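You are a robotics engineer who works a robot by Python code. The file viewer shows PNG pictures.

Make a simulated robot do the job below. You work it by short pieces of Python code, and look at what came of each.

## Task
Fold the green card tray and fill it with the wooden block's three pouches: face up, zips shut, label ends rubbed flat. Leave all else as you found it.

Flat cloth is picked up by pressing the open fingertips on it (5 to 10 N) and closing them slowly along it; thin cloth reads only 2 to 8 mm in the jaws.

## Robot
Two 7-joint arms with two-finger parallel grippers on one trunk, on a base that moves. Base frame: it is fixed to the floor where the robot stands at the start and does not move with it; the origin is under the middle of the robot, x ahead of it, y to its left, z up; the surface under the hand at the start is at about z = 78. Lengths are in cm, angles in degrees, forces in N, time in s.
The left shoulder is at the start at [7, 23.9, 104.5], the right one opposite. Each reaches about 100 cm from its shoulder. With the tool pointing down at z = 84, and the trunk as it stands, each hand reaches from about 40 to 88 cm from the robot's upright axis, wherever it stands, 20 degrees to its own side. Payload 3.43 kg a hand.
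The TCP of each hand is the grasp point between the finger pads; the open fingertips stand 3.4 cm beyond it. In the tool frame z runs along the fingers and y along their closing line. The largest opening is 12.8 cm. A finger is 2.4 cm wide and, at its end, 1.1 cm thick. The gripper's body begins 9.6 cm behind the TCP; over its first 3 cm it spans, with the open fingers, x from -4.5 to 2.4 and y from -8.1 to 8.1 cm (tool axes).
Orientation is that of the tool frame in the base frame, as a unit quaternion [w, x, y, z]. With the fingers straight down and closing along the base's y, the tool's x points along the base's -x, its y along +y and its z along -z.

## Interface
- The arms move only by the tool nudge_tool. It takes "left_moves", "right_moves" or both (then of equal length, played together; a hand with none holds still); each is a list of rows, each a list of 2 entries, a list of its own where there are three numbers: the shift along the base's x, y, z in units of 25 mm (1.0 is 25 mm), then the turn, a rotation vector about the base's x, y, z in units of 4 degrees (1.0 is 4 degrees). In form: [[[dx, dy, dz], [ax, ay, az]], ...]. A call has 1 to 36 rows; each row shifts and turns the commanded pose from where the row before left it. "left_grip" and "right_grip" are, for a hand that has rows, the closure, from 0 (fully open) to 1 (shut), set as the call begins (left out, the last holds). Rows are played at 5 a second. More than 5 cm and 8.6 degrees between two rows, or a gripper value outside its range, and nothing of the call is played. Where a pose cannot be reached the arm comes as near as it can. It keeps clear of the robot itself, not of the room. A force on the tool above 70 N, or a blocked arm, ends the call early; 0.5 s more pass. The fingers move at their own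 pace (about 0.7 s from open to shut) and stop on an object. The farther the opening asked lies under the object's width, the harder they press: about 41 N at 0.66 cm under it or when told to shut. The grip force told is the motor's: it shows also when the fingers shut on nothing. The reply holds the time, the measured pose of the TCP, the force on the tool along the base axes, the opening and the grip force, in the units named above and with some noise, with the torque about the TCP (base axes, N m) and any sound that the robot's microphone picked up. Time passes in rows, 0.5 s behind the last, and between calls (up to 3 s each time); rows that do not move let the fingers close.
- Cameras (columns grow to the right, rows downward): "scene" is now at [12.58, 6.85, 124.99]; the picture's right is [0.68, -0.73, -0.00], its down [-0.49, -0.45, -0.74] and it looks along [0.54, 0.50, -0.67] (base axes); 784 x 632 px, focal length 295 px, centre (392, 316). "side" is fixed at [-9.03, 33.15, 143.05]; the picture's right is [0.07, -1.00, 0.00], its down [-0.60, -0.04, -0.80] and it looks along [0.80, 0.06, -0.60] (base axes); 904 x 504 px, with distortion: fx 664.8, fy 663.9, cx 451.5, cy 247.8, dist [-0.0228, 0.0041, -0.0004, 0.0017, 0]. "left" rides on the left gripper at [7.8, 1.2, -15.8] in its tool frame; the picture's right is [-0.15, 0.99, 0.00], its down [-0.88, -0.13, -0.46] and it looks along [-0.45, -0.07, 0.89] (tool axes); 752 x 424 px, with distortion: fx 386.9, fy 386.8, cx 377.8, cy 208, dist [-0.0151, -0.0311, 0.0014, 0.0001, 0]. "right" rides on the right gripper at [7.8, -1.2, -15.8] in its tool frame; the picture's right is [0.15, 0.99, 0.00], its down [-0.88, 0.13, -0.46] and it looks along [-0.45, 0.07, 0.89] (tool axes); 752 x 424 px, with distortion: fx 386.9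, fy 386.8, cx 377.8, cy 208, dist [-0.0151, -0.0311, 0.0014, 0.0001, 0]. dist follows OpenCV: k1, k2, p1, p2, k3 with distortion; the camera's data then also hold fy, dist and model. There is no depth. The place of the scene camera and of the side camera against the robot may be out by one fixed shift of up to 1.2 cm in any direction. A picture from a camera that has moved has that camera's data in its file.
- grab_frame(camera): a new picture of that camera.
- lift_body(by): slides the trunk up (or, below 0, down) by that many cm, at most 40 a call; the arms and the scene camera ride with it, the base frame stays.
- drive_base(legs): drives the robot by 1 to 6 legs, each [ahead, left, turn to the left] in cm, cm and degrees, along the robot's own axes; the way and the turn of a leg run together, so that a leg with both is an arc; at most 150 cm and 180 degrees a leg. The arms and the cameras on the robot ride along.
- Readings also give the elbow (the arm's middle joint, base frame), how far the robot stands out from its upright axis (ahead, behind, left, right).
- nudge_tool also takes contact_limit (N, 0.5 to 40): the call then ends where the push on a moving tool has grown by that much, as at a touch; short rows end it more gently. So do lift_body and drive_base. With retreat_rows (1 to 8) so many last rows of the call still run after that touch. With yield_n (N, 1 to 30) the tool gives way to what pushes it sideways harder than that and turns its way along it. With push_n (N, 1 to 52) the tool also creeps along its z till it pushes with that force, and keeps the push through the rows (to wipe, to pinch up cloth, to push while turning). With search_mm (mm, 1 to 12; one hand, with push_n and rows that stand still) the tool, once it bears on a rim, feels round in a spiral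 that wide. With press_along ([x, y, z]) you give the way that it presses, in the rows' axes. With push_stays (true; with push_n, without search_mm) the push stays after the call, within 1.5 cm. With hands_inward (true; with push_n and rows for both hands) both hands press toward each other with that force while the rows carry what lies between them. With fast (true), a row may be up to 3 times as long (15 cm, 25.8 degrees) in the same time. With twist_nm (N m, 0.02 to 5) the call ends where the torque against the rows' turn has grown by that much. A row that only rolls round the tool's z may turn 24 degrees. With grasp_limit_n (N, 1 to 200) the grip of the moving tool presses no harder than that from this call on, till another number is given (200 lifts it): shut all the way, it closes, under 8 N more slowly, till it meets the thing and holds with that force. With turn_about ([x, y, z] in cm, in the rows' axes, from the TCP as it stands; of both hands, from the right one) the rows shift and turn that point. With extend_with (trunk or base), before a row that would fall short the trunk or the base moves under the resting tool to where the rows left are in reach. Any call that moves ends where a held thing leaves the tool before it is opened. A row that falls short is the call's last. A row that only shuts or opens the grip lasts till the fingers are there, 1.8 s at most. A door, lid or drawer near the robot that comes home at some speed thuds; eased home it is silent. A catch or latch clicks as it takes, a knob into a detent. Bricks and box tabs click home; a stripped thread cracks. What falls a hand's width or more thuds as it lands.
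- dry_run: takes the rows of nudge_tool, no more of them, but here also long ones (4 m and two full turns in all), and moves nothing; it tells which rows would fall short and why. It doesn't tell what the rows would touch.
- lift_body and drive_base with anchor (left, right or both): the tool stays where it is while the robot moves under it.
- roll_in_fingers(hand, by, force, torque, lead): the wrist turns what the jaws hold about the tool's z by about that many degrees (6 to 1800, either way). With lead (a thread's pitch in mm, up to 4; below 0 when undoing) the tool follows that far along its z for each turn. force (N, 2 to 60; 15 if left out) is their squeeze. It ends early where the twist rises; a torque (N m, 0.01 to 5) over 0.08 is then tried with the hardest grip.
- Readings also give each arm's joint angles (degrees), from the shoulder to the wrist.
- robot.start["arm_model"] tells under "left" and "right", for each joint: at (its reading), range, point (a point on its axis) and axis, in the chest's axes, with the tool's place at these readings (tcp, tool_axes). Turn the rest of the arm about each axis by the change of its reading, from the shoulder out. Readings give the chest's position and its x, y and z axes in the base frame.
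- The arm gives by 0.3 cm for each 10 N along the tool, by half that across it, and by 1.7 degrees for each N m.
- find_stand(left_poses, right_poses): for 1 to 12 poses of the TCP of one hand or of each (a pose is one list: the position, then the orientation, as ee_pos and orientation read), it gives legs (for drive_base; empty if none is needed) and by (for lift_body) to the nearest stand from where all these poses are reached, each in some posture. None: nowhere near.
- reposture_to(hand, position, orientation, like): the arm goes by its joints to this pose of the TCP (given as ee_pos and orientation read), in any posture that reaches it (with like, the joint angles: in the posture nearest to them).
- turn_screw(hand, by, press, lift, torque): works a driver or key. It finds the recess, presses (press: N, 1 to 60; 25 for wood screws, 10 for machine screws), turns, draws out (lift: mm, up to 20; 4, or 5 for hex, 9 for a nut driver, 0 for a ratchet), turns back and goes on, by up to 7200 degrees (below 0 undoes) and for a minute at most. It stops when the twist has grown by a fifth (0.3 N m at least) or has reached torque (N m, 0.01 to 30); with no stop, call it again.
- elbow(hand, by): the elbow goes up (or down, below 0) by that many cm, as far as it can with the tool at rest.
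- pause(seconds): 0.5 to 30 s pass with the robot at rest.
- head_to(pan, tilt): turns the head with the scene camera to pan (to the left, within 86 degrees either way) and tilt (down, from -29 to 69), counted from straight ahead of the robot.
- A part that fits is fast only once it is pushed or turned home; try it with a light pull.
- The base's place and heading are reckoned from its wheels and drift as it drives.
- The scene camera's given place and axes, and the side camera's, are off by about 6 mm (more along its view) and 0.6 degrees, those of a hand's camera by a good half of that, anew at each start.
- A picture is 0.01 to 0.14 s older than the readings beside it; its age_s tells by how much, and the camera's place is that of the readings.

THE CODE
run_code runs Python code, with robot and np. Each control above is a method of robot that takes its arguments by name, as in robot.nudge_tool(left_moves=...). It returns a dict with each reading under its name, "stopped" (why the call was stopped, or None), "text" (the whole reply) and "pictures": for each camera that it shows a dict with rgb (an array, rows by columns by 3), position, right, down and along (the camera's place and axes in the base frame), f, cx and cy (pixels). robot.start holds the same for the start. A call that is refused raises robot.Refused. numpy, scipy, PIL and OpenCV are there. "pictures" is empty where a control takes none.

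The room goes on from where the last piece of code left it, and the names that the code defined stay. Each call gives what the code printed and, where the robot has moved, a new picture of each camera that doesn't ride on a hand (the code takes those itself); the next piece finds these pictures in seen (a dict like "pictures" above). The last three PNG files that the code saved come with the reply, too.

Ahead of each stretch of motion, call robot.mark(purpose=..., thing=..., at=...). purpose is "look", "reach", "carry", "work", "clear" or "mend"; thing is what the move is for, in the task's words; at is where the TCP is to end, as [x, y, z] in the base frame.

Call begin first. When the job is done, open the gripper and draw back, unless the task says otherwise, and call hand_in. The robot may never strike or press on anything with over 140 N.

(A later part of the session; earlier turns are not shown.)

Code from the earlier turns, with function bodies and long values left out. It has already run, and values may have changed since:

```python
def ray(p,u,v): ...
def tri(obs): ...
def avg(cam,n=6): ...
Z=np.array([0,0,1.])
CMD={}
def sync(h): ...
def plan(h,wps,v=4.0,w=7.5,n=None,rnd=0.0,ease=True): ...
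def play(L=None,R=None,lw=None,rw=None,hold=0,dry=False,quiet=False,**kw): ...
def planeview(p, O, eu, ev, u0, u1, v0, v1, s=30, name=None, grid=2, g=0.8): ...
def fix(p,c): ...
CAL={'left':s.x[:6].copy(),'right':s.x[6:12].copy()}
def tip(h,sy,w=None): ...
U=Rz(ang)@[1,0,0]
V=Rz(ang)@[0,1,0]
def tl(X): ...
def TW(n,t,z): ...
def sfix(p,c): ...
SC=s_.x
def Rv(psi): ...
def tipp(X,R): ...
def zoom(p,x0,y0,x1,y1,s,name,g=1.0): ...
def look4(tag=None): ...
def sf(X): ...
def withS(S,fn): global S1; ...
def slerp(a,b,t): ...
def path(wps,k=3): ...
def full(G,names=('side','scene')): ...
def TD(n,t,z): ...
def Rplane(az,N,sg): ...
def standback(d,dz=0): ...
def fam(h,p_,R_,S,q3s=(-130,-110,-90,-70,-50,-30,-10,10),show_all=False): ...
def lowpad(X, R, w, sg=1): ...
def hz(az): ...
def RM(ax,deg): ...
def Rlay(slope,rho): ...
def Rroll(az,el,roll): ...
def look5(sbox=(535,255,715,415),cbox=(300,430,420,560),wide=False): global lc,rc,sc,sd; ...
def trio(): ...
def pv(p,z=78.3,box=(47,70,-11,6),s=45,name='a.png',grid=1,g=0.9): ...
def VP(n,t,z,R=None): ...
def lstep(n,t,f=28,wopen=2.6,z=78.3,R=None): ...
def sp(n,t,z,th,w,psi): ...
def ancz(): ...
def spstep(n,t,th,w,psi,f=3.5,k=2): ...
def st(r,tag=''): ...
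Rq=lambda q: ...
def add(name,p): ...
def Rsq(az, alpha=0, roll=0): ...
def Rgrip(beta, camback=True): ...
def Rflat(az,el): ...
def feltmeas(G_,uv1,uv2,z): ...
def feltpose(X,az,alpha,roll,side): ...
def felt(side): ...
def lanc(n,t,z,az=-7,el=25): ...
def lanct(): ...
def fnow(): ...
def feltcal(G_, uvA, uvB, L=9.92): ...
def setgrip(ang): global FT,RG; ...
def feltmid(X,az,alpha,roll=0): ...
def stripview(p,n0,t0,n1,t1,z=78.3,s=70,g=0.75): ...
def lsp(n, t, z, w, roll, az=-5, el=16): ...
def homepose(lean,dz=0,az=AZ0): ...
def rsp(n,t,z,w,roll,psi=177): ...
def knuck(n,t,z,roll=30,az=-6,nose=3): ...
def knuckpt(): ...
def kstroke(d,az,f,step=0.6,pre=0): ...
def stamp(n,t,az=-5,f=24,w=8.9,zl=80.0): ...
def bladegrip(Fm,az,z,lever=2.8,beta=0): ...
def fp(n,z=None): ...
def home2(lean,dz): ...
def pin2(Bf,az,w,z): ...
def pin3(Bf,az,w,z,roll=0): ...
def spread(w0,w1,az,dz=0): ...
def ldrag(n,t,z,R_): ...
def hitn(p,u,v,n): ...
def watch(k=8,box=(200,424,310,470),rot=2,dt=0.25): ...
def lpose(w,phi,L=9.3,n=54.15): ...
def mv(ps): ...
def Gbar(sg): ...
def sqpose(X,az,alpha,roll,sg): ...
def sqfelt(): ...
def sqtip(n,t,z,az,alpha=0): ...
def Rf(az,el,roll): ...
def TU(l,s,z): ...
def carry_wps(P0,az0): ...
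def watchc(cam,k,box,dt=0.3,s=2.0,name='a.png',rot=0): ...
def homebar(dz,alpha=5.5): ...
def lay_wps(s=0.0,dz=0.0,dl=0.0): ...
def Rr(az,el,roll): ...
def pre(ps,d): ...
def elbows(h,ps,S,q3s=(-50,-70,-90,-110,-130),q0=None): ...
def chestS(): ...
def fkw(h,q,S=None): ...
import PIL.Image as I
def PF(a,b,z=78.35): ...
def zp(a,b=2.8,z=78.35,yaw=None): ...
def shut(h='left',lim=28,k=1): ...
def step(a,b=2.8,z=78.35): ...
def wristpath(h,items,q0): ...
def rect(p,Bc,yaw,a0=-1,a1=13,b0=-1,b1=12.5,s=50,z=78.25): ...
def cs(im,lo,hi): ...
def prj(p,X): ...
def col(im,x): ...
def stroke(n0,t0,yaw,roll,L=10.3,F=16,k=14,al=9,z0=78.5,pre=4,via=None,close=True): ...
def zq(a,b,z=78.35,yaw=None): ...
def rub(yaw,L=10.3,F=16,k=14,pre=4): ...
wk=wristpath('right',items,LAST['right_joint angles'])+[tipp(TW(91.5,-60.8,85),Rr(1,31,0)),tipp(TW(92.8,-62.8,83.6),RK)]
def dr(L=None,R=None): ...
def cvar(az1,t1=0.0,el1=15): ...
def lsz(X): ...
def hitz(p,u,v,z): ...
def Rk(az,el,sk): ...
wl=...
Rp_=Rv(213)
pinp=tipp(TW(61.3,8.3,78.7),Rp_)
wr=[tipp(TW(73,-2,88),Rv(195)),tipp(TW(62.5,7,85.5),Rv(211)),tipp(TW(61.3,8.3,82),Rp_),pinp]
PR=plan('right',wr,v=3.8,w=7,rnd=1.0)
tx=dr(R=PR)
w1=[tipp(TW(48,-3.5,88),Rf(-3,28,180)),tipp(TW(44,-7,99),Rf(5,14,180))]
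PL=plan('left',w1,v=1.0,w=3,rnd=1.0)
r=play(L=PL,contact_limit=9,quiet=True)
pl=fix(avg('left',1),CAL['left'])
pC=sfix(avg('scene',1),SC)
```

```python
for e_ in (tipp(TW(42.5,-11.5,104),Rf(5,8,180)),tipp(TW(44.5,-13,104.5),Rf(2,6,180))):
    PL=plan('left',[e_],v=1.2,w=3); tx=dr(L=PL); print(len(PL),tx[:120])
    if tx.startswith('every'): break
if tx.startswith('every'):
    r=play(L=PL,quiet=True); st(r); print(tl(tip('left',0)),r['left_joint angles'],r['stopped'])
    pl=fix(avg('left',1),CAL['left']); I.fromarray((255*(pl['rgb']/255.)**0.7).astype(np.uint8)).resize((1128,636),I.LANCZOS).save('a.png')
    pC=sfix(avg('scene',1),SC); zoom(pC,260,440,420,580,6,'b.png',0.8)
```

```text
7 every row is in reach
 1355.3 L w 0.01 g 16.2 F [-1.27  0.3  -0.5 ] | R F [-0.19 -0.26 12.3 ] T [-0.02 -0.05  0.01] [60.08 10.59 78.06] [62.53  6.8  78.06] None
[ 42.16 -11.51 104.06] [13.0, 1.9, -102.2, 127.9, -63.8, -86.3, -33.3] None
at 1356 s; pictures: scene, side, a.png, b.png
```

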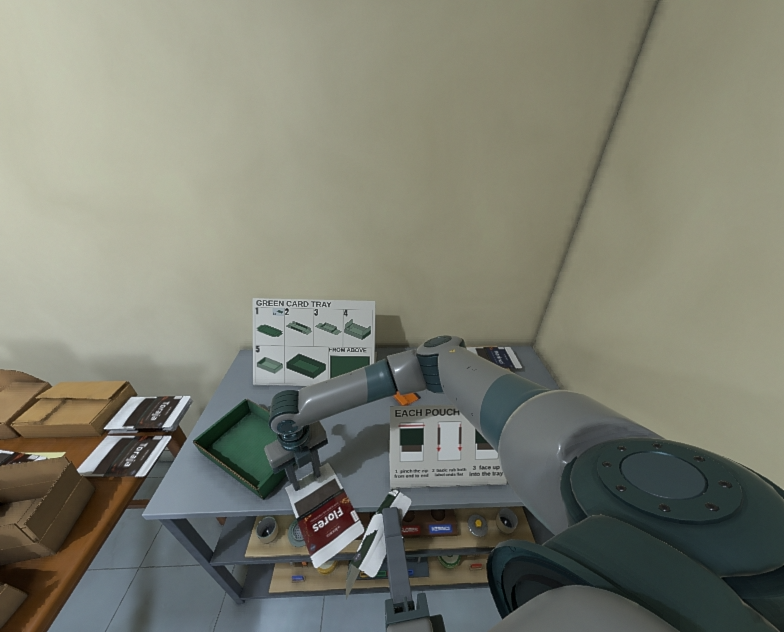

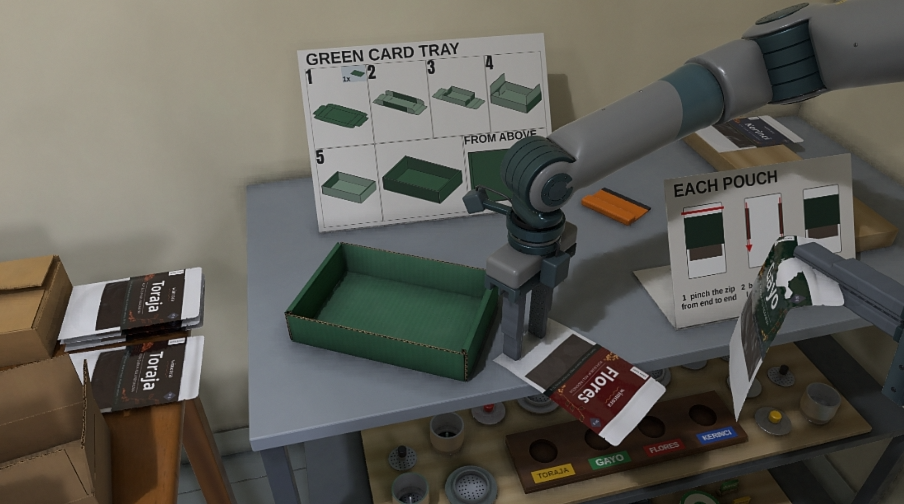

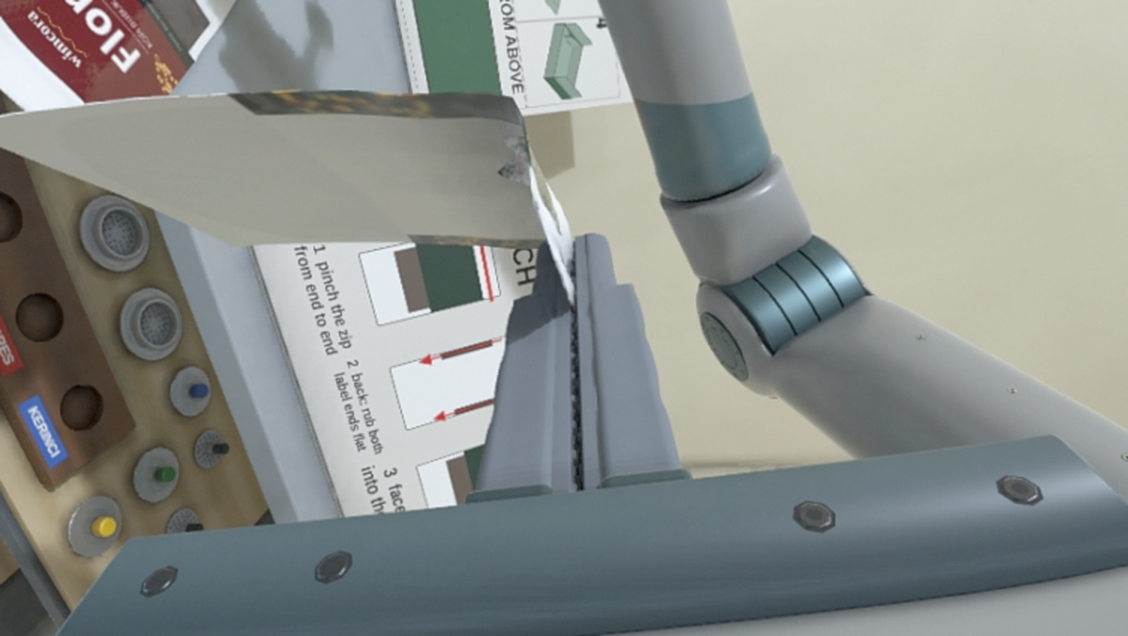

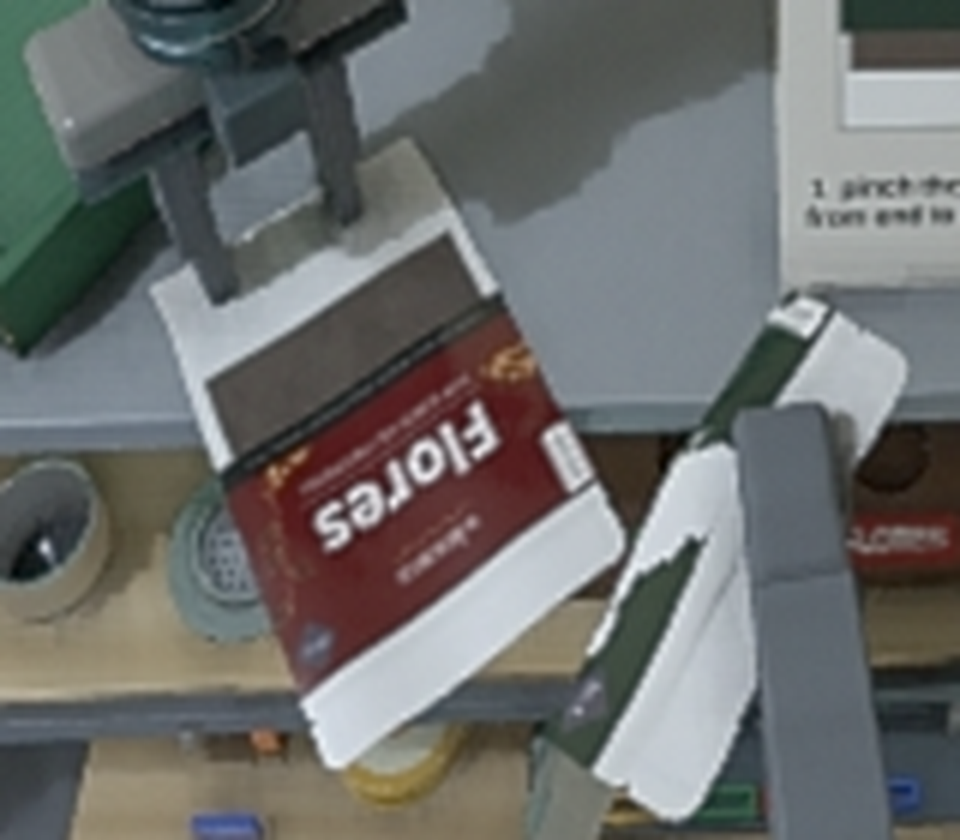

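```python
sync('right'); zc=tl(tip('right',0))[2]
wr=[tipp(TW(65,4.0,zc),Rv(201)),tipp(TW(67.0,-1.7,zc),Rv(186))]
PR=plan('right',wr,v=1.7,w=4.5,rnd=1.0)
wl=[tipp(TW(46,3,104),Rk(52,15,50)),tipp(TW(57,18,103),Rk(56,30,50)),tipp(TU(1,0,99.5),Rk(58.4,40,50))]
PL=plan('left',wl,v=4.2,w=7,rnd=2.0)
robot.mark(purpose='mend',thing='Flores pouch, slide it onto the table',at=wr[-1][0].tolist())
r=play(R=PR,push_n=7,quiet=True); st(r)
tx=dr(L=PL); print(len(PL),tx)
if tx.startswith('every'):
    robot.mark(purpose='carry',thing='Gayo pouch, face up into the tray',at=wl[-1][0].tolist())
    c=CMD['right']
    r=play(L=PL,R=[(c[0]+Z*0.8,c[1]),(c[0]+Z*2,c[1]),(c[0]+Z*3+TD(1,-1,0),c[1])],quiet=True); st(r); print(r['left_joint angles'])
pl=fix(avg('left',1),CAL['left']); I.fromarray((255*(pl['rgb']/255.)**0.7).astype(np.uint8)).resize((1128,636),I.LANCZOS).save('a.png')
pC=sfix(avg('scene',1),SC); zoom(pC,170,350,400,560,4.5,'b.png',0.8)
```

```text
1359.1 L w 0.07 g 18.4 F [-0.98 -0.42  0.6 ] | R F [-1.48  2.58 10.3 ] T [-0.14  0.02 -0.06] [66.79  0.66 78.06] [67.29 -3.81 78.04] None
13 every row is in reach
 1363.3 L w 0.06 g 18.1 F [-0.07  0.76  0.  ] | R F [-0.6  -0.23  0.2 ] T [-0.01 -0.03 -0.01] [67.9  -0.5  80.82] [68.4  -4.99 80.82] None
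[50.1, 23.5, -70.6, 99.7, 7.8, -45.1, -4.9]
at 1364 s; pictures: scene, side, a.png, b.png
```

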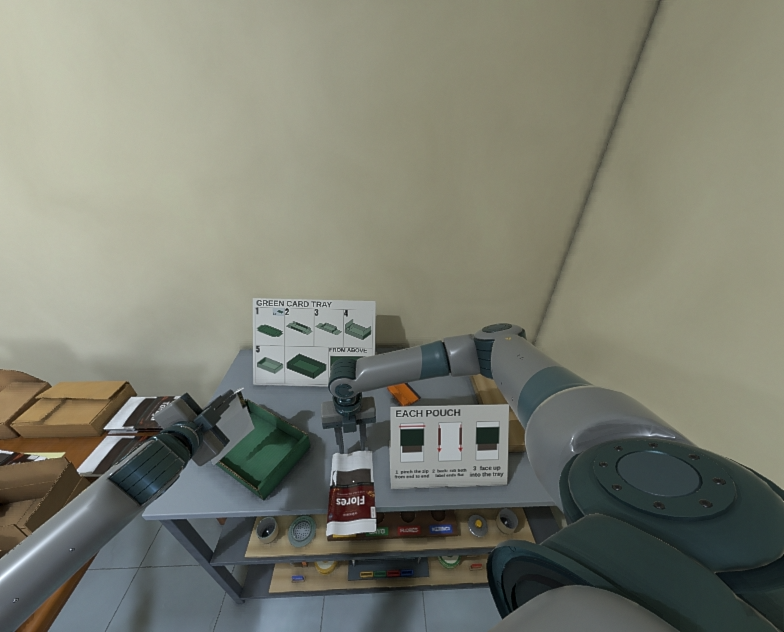

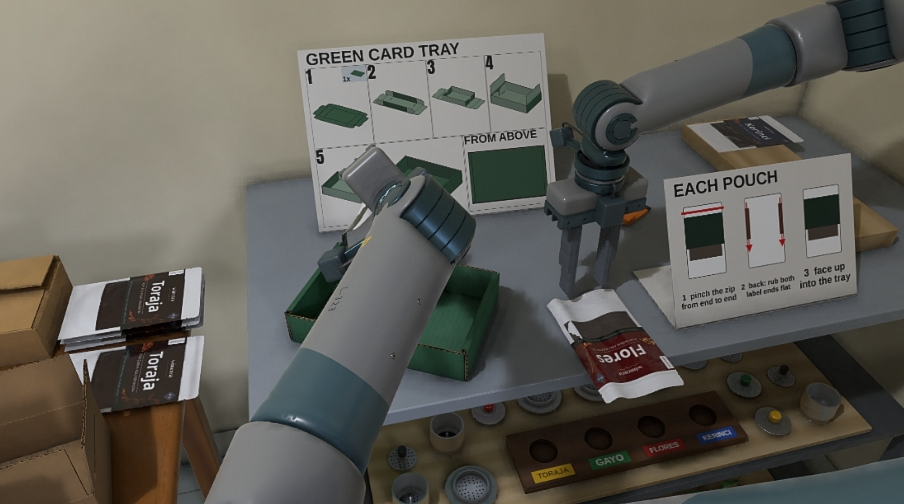

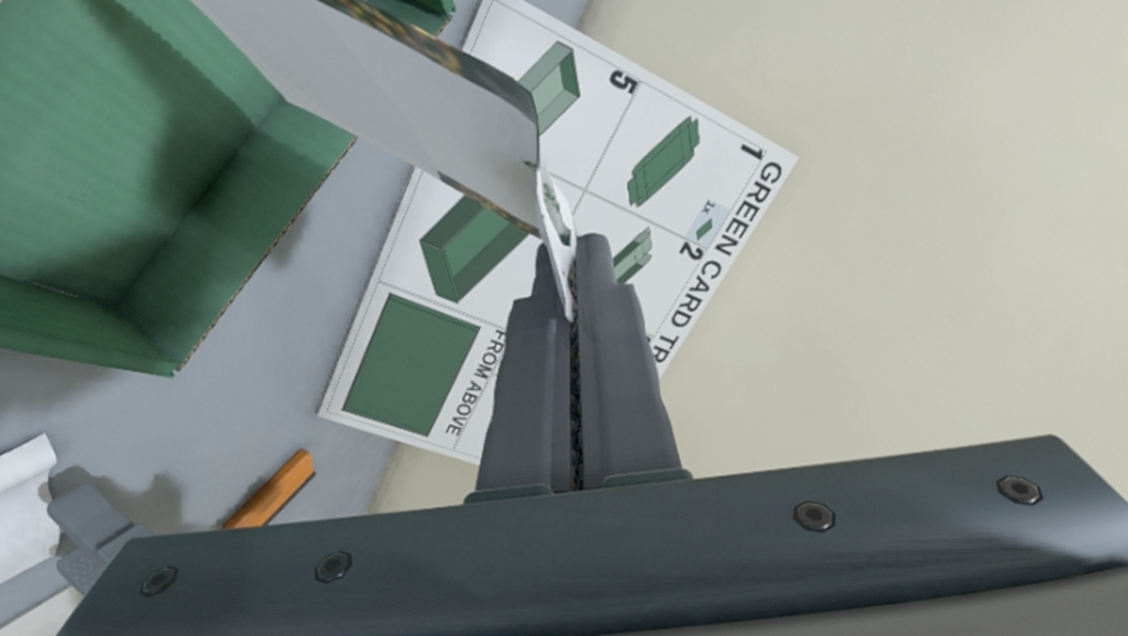

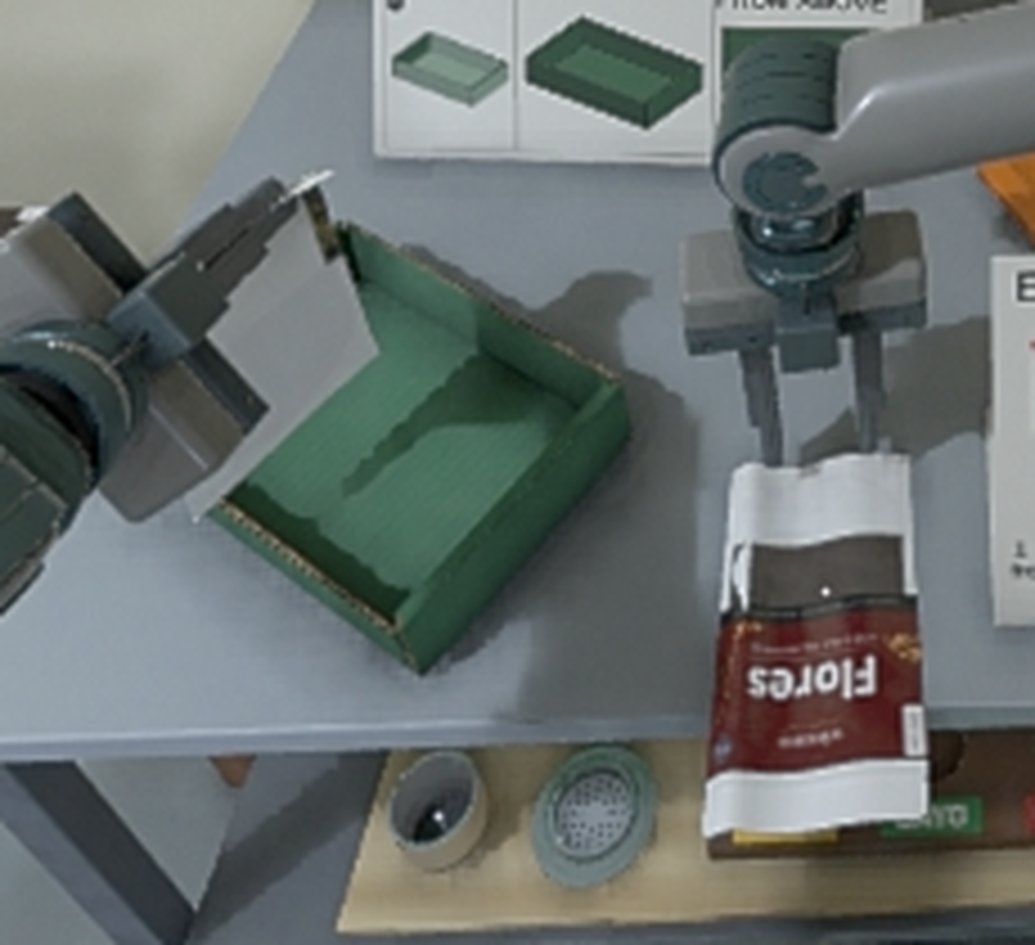

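```python
def hl(p,u,v,z):
    o,d=ray(p,u,v); return lsz(o+d*(z-o[2])/d[2])
print(lsz(tip('left',0)))
for nm,uv in (('footR',(254.2,428.2)),('footL',(213.3,465.6)),('labelR end',(170+335/4.5,350+258/4.5)),('labelR top',(170+312/4.5,350+192/4.5))):
    print(nm,[hl(pC,*uv,z) for z in (82,84,86,88)] if 'foot' in nm else [hl(pC,*uv,z) for z in (88,91,94,97,100)])
print('labelR end',tri([(pC,170+333/4.5,350+258/4.5),(pl,440/1.5,176/1.5)]),lsz(tri([(pC,170+333/4.5,350+258/4.5),(pl,440/1.5,176/1.5)])[0]))
print('labelL top',[hl(pl,530/1.5,92/1.5,z) for z in (94,96,98,100)])
print('labelL end',[hl(pl,330/1.5,0,z) for z in (88,90,92)])
print('edge R',[hl(pl,285/1.5,100/1.5,z) for z in (82,84,86,88)])
print([hitz(pC,170+u/4.5,350+v/4.5,78.3) for u,v in ((705,835),(928,815),(735,465),(908,455))])
```

```text
[ 1.01 -0.13 99.98]
footR [array([ 2.96, -2.99, 82.  ]), array([ 1.34, -2.24, 84.  ]), array([-0.27, -1.49, 86.  ]), array([-1.88, -0.74, 88.  ])]
footL [array([ 3.04,  9.85, 82.  ]), array([ 1.42, 10.26, 84.  ]), array([-0.19, 10.66, 86.  ]), array([-1.81, 11.07, 88.  ])]
labelR end [array([ 6.22, -4.14, 88.  ]), array([ 3.45, -2.87, 91.  ]), array([ 0.68, -1.6 , 94.  ]), array([-2.09, -0.33, 97.  ]), array([ -4.86,   0.93, 100.  ])]
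labelR top [array([12.19, -7.09, 88.  ]), array([ 9.16, -5.69, 91.  ]), array([ 6.13, -4.3 , 94.  ]), array([ 3.1, -2.9, 97. ]), array([  0.07,  -1.5 , 100.  ])]
labelR end (array([62.05, 46.74, 92.81]), [0.02, 0.02]) [ 1.86 -2.04 92.81]
labelL top [array([ 6.68, -1.66, 94.  ]), array([ 4.78,  2.35, 96.  ]), array([ 2.88,  6.36, 98.  ]), array([  0.98,  10.37, 100.  ])]
labelL end [array([ 4.1 ,  2.74, 88.  ]), array([ 3.21,  4.74, 90.  ]), array([ 2.33,  6.74, 92.  ])]
edge R [array([ 1.81, -4.97, 82.  ]), array([ 1.37, -2.82, 84.  ]), array([ 0.93, -0.67, 86.  ]), array([ 0.48,  1.48, 88.  ])]
[array([48.22,  1.92, 78.3 ]), array([48.57, -9.33, 78.3 ]), array([68.17,  2.71, 78.3 ]), array([68.36, -8.17, 78.3 ])]
at 1364 s; pictures: none, as the robot has not moved
```

```python
S_=-3.9
wl=[tipp(TU(6,S_,98.3),Rk(58.4,42,50)),tipp(TU(9.8,S_,95.3),Rk(58.4,44,50)),tipp(TU(9.3,S_,93.3),Rk(58.4,46,50)),tipp(TU(5,S_,91.8),Rk(58.4,50,50)),tipp(TU(0,S_,88.6),Rk(58.4,54,50)),tipp(TU(-3.4,S_,85),Rk(58.4,57,50)),tipp(TU(-5.0,S_,82.3),Rk(58.4,58,50))]
PL=plan('left',wl,v=1.7,w=5,rnd=0.7); tx=dr(L=PL); print(len(PL),tx)
if tx.startswith('every'):
    r=play(L=PL,quiet=True); st(r); print(r['left_joint angles'],lsz(tip('left',0)))
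    pl=fix(avg('left',1),CAL['left']); I.fromarray((255*(pl['rgb']/255.)**0.7).astype(np.uint8)).resize((1128,636),I.LANCZOS).save('a.png')
    pC=sfix(avg('scene',1),SC); zoom(pC,170,350,400,560,4.5,'b.png',0.8)
```

```text
20 every row is in reach
 1372.6 L w 0.08 g 17.9 F [0.41 0.29 0.3 ] | R F [ 0.63  0.01 -0.4 ] T [-0.04  0.    0.  ] [67.9  -0.51 80.82] [68.39 -5.   80.82] None
[40.9, 14.5, -72.3, 80.7, 12.6, -32.2, -2.1] [-5.28 -3.91 82.41]
at 1374 s; pictures: scene, side, a.png, b.png
```

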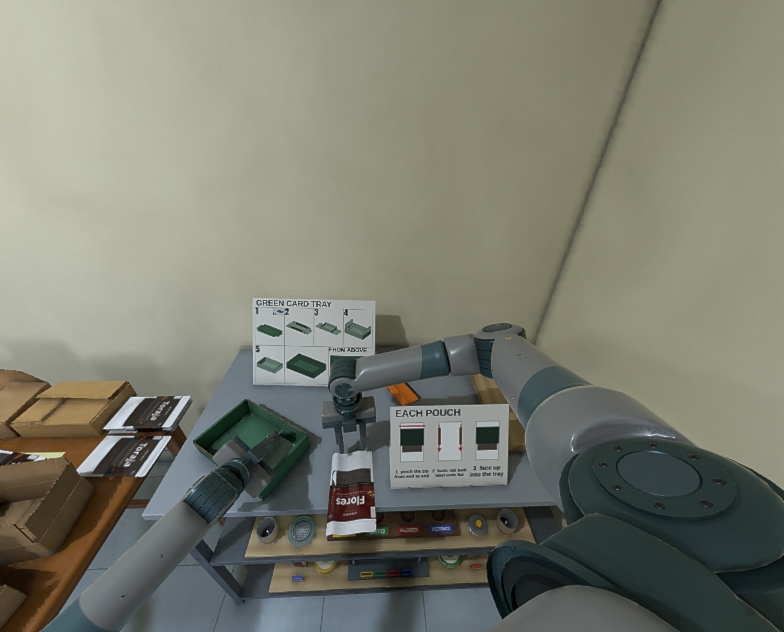

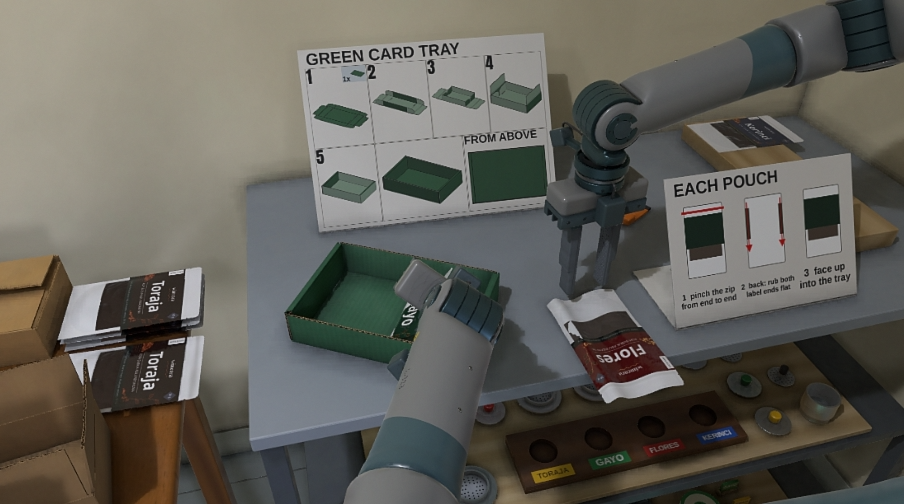

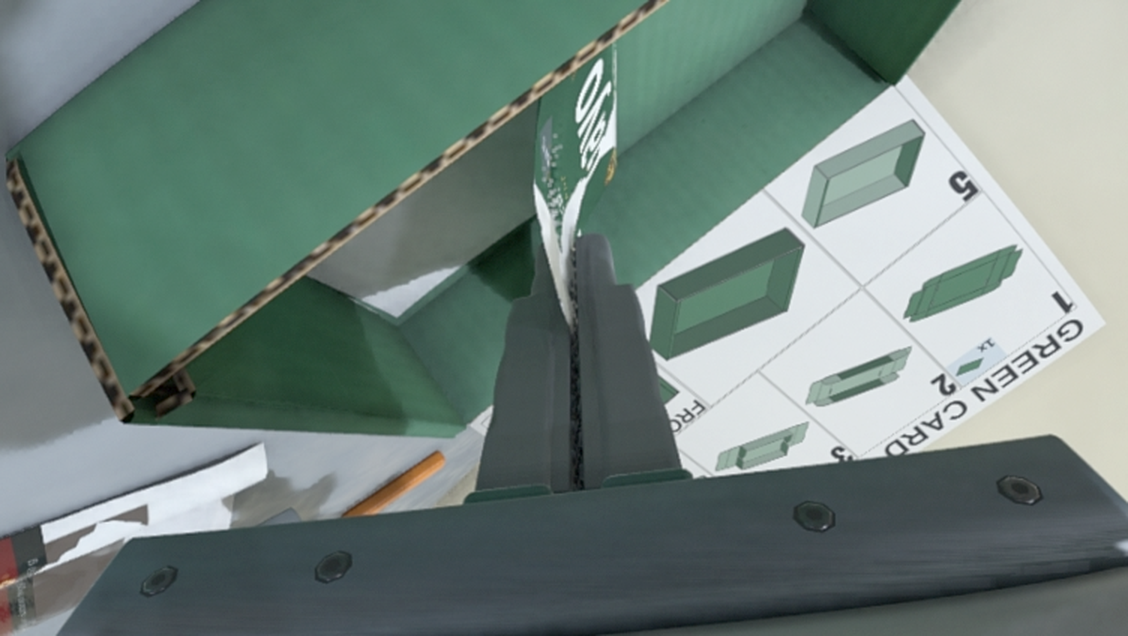

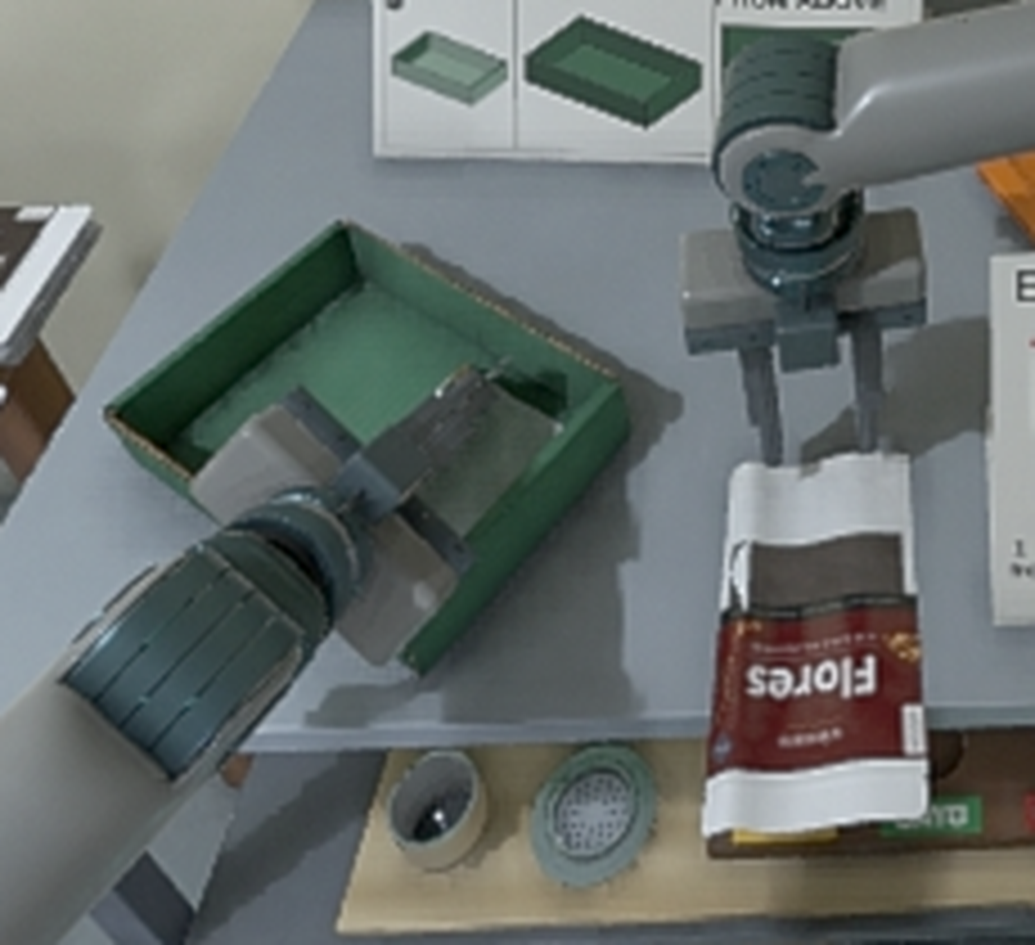

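```python
wl=[tipp(TU(-4.5,S_,87),Rk(58.4,55,50)),tipp(TU(-1,S_,95),Rk(58.4,42,50)),tipp(TU(6,S_,101.3),Rk(58.4,28,50)),tipp(TU(14.5,S_,101.3),Rk(58.4,22,50))]
PL=plan('left',wl,v=2.8,w=6,rnd=1.5); tx=dr(L=PL); print(len(PL),tx)
if tx.startswith('every'):
    robot.mark(purpose='mend',thing='Gayo pouch, unfold it and lay it in the tray',at=wl[-1][0].tolist())
    r=play(L=PL,quiet=True); st(r); print(r['left_joint angles'],lsz(tip('left',0)))
    pl=fix(avg('left',1),CAL['left']); I.fromarray((255*(pl['rgb']/255.)**0.7).astype(np.uint8)).resize((1128,636),I.LANCZOS).save('a.png')
    pC=sfix(avg('scene',1),SC); zoom(pC,140,330,340,510,5,'b.png',0.8)
    pS=avg('side',1); zoom(pS,200,130,480,390,4,'c.png',0.8)
```

```text
12 every row is in reach
 1380.9 L w 0.08 g 18.8 F [-0.01  0.63 -0.5 ] | R F [-0.25 -0.13 -0.2 ] T [ 0.    0.01 -0.01] [67.91 -0.51 80.82] [68.4  -5.   80.82] None
[54.1, 16.8, -68.7, 74.0, -6.0, -25.6, -8.8] [ 14.24  -3.57 101.27]
at 1383 s; pictures: scene, side, a.png, b.png, c.png
```

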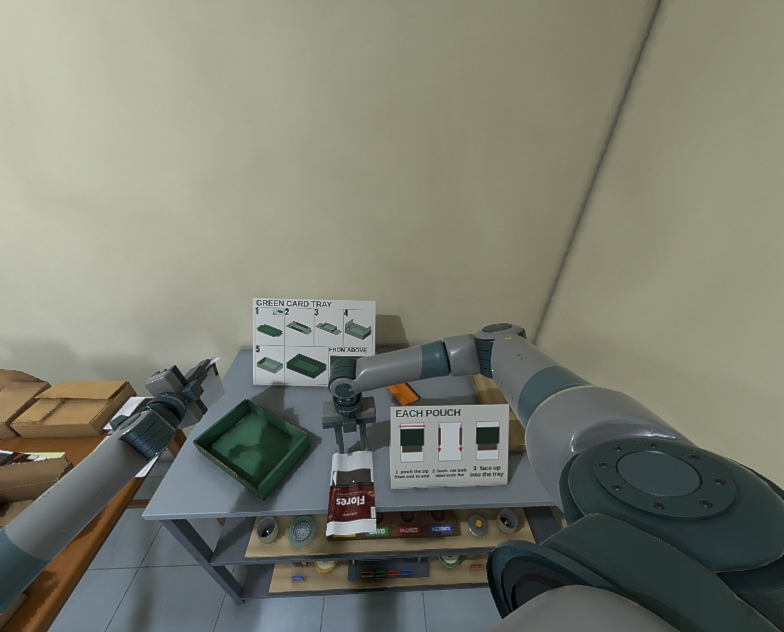

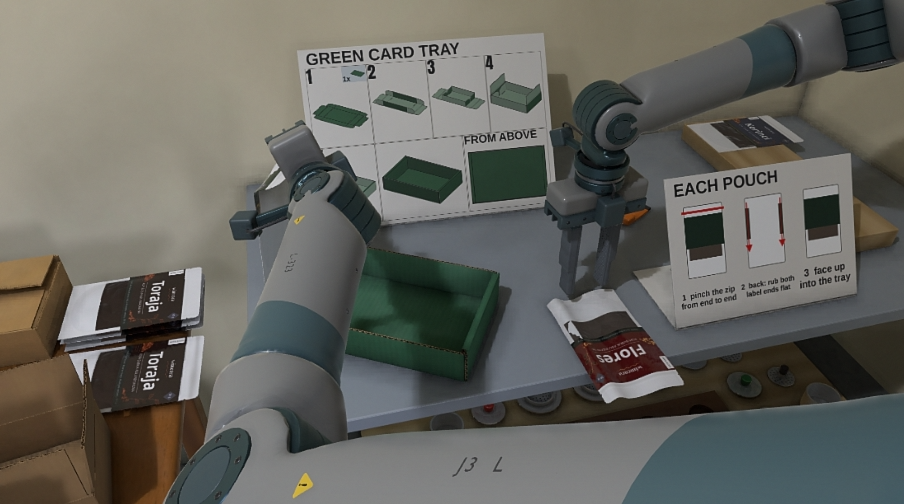

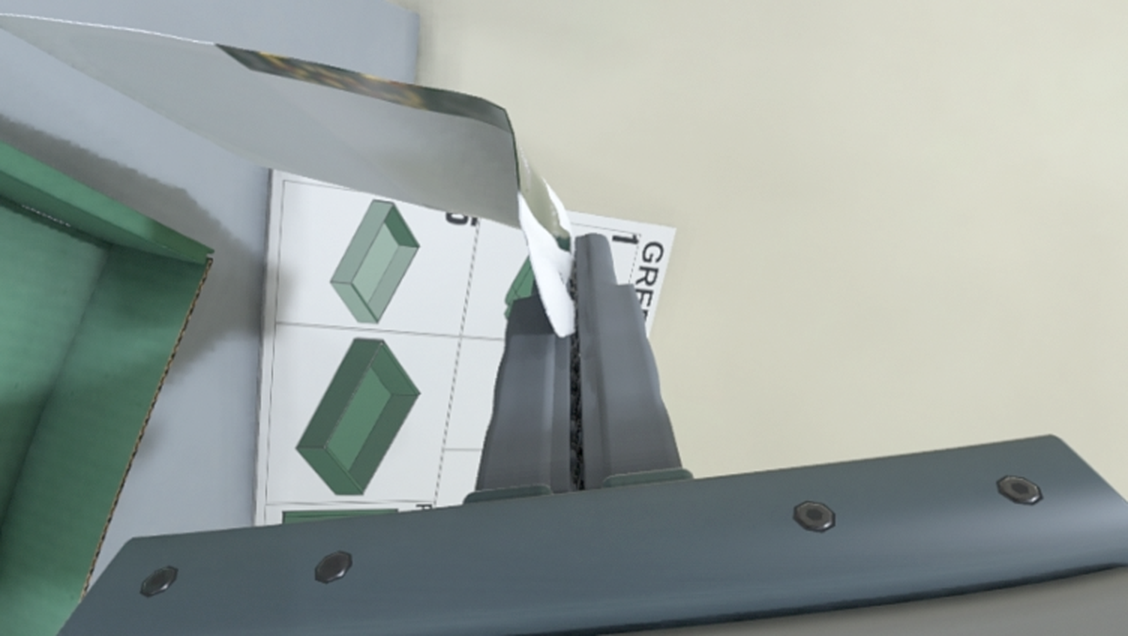

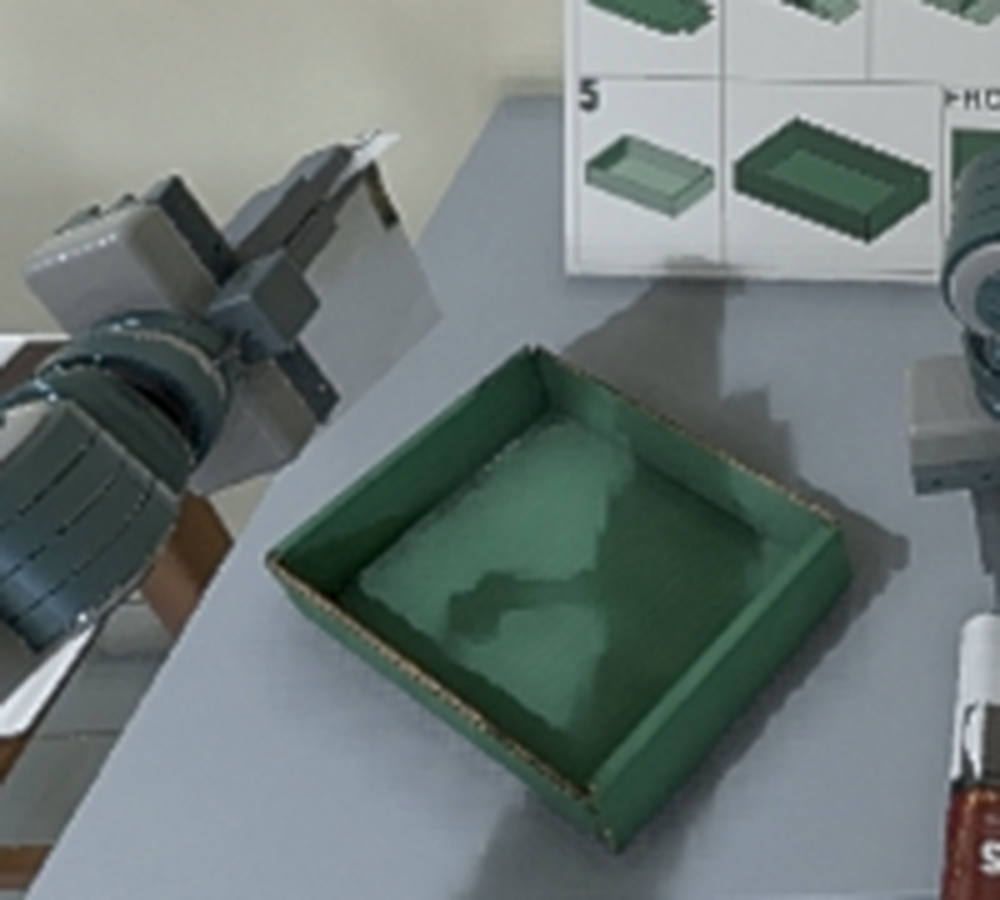

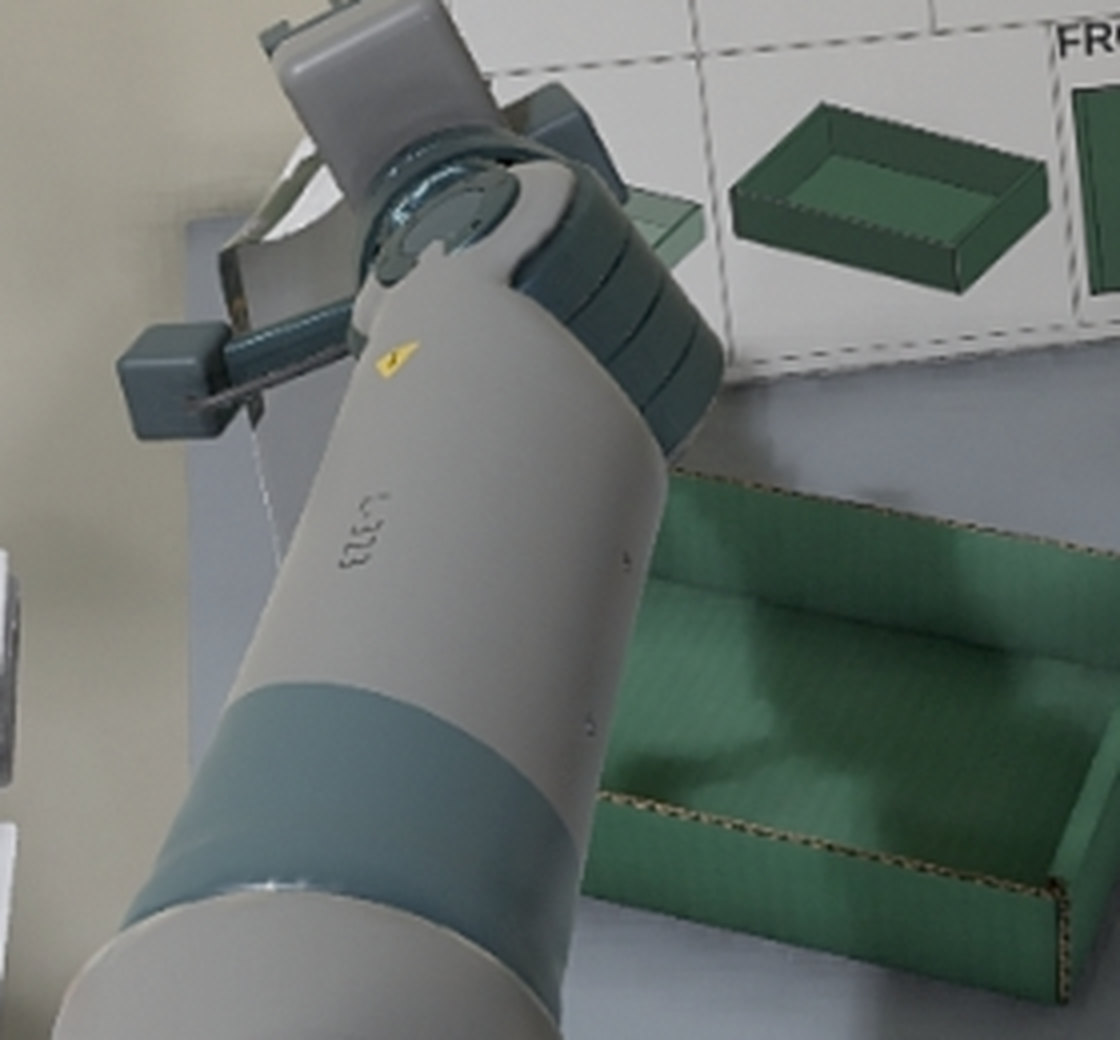

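```python
X,e=tri([(pC,228,393),(pl,262/1.5,165/1.5)]); print(lsz(X),e,[hl(pC,228,393,z) for z in (84,85.5,87)])
print('tray far corners',hl(pC,140+533/5,330+348/5,83.6),hl(pC,140+272/5,330+558/5,83.6),'near',hl(pC,140+840/5,330+525/5,83.6),hl(pC,140+605/5,330+808/5,83.6), hl(pl,212/1.5,255/1.5,83.6))
print([hl(pl,218/1.5,44/1.5,z) for z in (91,92.5,94)],[hl(pl,505/1.5,110/1.5,z) for z in (99,100,101)])
```

```text
[16.19 -5.81 86.74] [0.1, 0.1] [array([19.19, -7.09, 84.  ]), array([17.62, -6.43, 85.5 ]), array([16.04, -5.77, 87.  ])]
tray far corners [12.17 -8.34 83.6 ] [12.36  8.41 83.6 ] near [-13.25  -8.15  83.6 ] [-13.93   8.72  83.6 ] [12.22 -8.73 83.6 ]
[array([16.34,  2.94, 91.  ]), array([15.5 ,  4.38, 92.5 ]), array([14.65,  5.83, 94.  ])] [array([16.82,  1.53, 99.  ]), array([ 15.31,   4.22, 100.  ]), array([ 13.8 ,   6.92, 101.  ])]
at 1383 s; pictures: none, as the robot has not moved
```

```python
wl=[tipp(TU(14,S_,96),Rk(58.4,24,50)),tipp(TU(9,S_,94),Rk(58.4,33,50)),tipp(TU(3,S_,90.5),Rk(58.4,46,50)),tipp(TU(-1.5,S_,86.3),Rk(58.4,55,50)),tipp(TU(-4.6,S_,82.5),Rk(58.4,58,50))]
PL=plan('left',wl,v=1.6,w=5,rnd=1.0); tx=dr(L=PL); print(len(PL),tx)
if tx.startswith('every'):
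    r=play(L=PL,quiet=True); st(r); print(r['left_joint angles'],lsz(tip('left',0)))
    pl=fix(avg('left',1),CAL['left']); I.fromarray((255*(pl['rgb']/255.)**0.7).astype(np.uint8)).resize((1128,636),I.LANCZOS).save('a.png')
    pC=sfix(avg('scene',1),SC); zoom(pC,170,370,340,510,6,'b.png',0.8)
```

```text
19 every row is in reach
 1390.4 L w 0.06 g 18.4 F [-0.38  0.44 -0.1 ] | R F [-0.76  0.24 -1.1 ] T [ 0.02  0.   -0.02] [67.9  -0.5  80.82] [68.4  -4.99 80.82] None
[42.1, 14.8, -73.5, 80.3, 12.8, -31.7, -1.0] [-4.7  -3.76 82.55]
at 1392 s; pictures: scene, side, a.png, b.png
```

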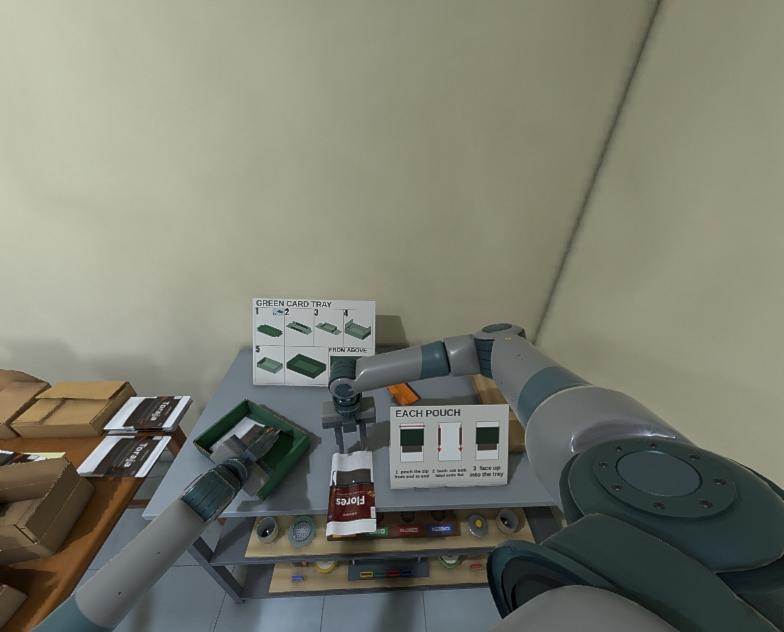

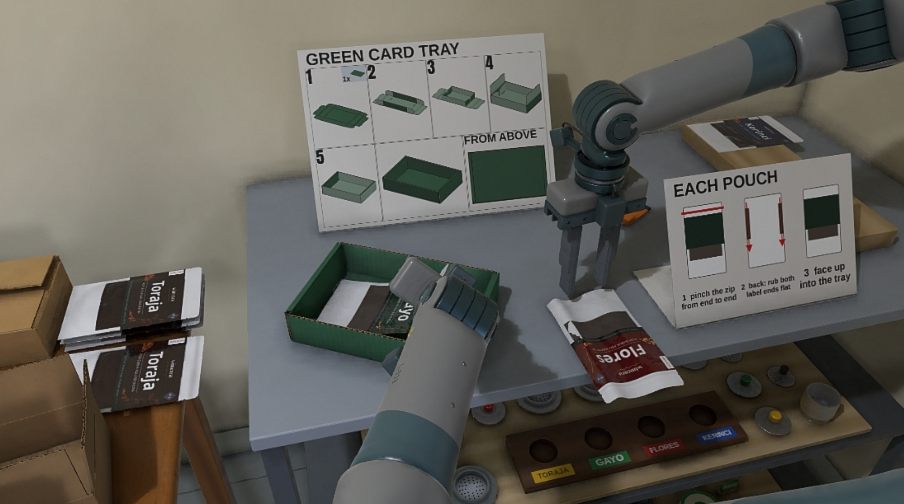

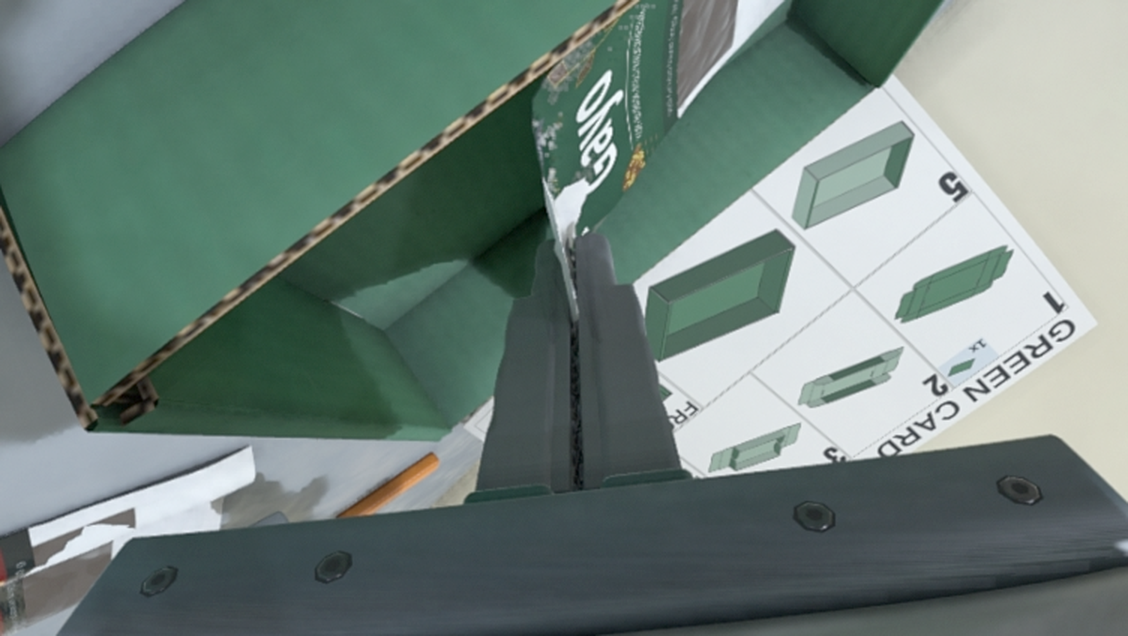

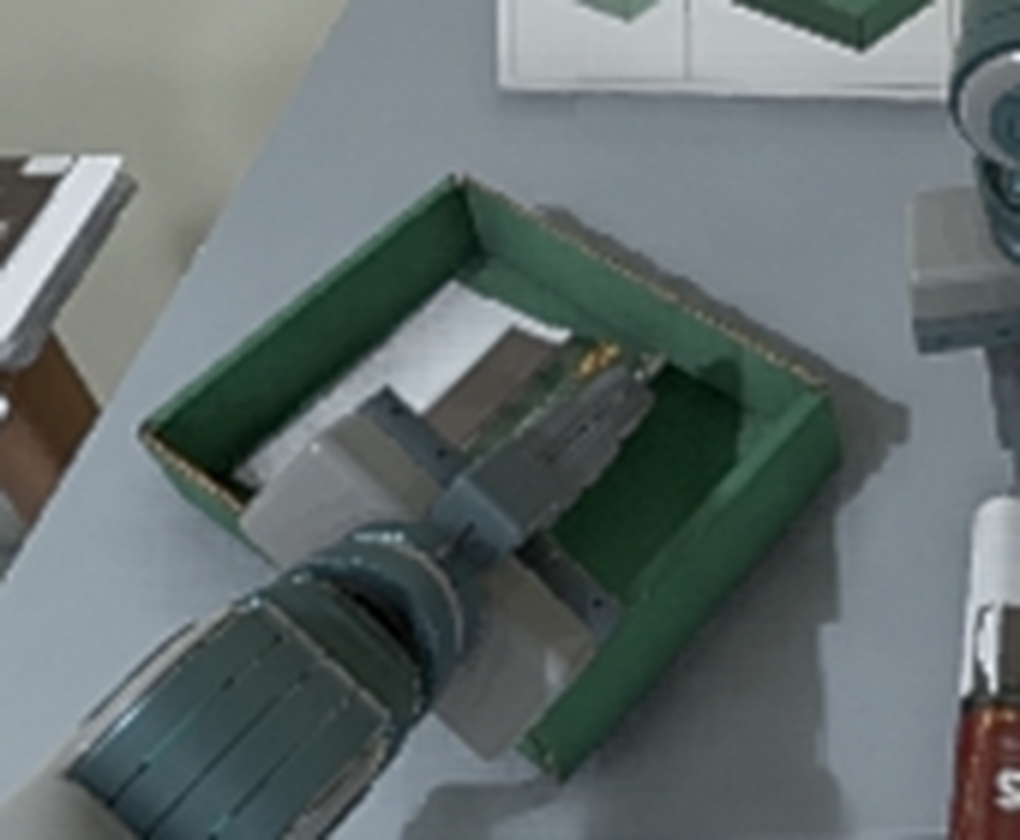

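```python
pL_,RL_=CMD['left']
Lo=(pL_-RL_[:,2]*6.5-V*0.5+Z*0.5,RL_)
wl=[Lo,(Lo[0]+Z*3.5-V*3,RL_),tipp(TW(50,8,88),Rk(15,35,12)),tipp(TW(45,-2,82.5),Rf(-2,22,180)),tipp(TW(45.2,-3.4,80.0),Rf(-2,20,180))]
PL=[CMD['left']]*2+plan('left',[Lo],v=1.8)[:-1]
sv=CMD['left']; CMD['left']=PL[-1]; PL+=plan('left',wl,v=3.2,w=6.5,rnd=1.5); CMD['left']=sv
sync('right')
wr=[tipp(TW(75,-5,86.5),Rv(182)),tipp(TW(85,-16,87),Rv(176))]+wk[1:]
PR=plan('right',wr,v=3.6,w=6.5,rnd=1.5); tx=dr(L=PL,R=PR); print(len(PL),len(PR),tx)
if tx.startswith('every'):
    robot.mark(purpose='clear',thing='Gayo pouch, let go; on to Flores and Kerinci',at=wl[-1][0].tolist())
    r=play(L=PL,R=PR,lw=3.2,rw=3.2,quiet=True); st(r); print(r['left_joint angles'],r['right_joint angles'],tl(tip('left',0)))
    pl=fix(avg('left',2),CAL['left']); I.fromarray(np.rot90((255*(pl['rgb']/255.)**0.7).astype(np.uint8),1)).resize((636,1128),I.LANCZOS).save('a.png')
    pC=sfix(avg('scene',2),SC); pS=avg('side',2); O=TU(0,0,78.6)
    I.fromarray(np.hstack([planeview(p,O,V,-U,-16,16,-12,12,s=22,grid=2) for p in (pS,pC)])).save('b.png')
    I.fromarray(np.hstack([pv(p,box=(44,72,-13,8),s=26,name=None,grid=2) for p in (pS,pC)])).save('c.png')
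```

```text
20 26 every row is in reach
 1401.4 L w 3.15 g 0.1 F [-0.42  0.66  0.7 ] | R F [-0.69 -0.2   0.6 ] T [0.02 0.03 0.02] [ 93.57 -62.81  84.84] [ 91.94 -62.71  82.03] None
[20.5, 17.1, -101.3, 106.1, -53.1, -63.1, -4.9] [17.5, 83.2, -82.6, 71.0, -50.4, -33.2, 82.2] [45.06 -3.52 79.88]
at 1401 s; pictures: scene, side, a.png, b.png, c.png
```

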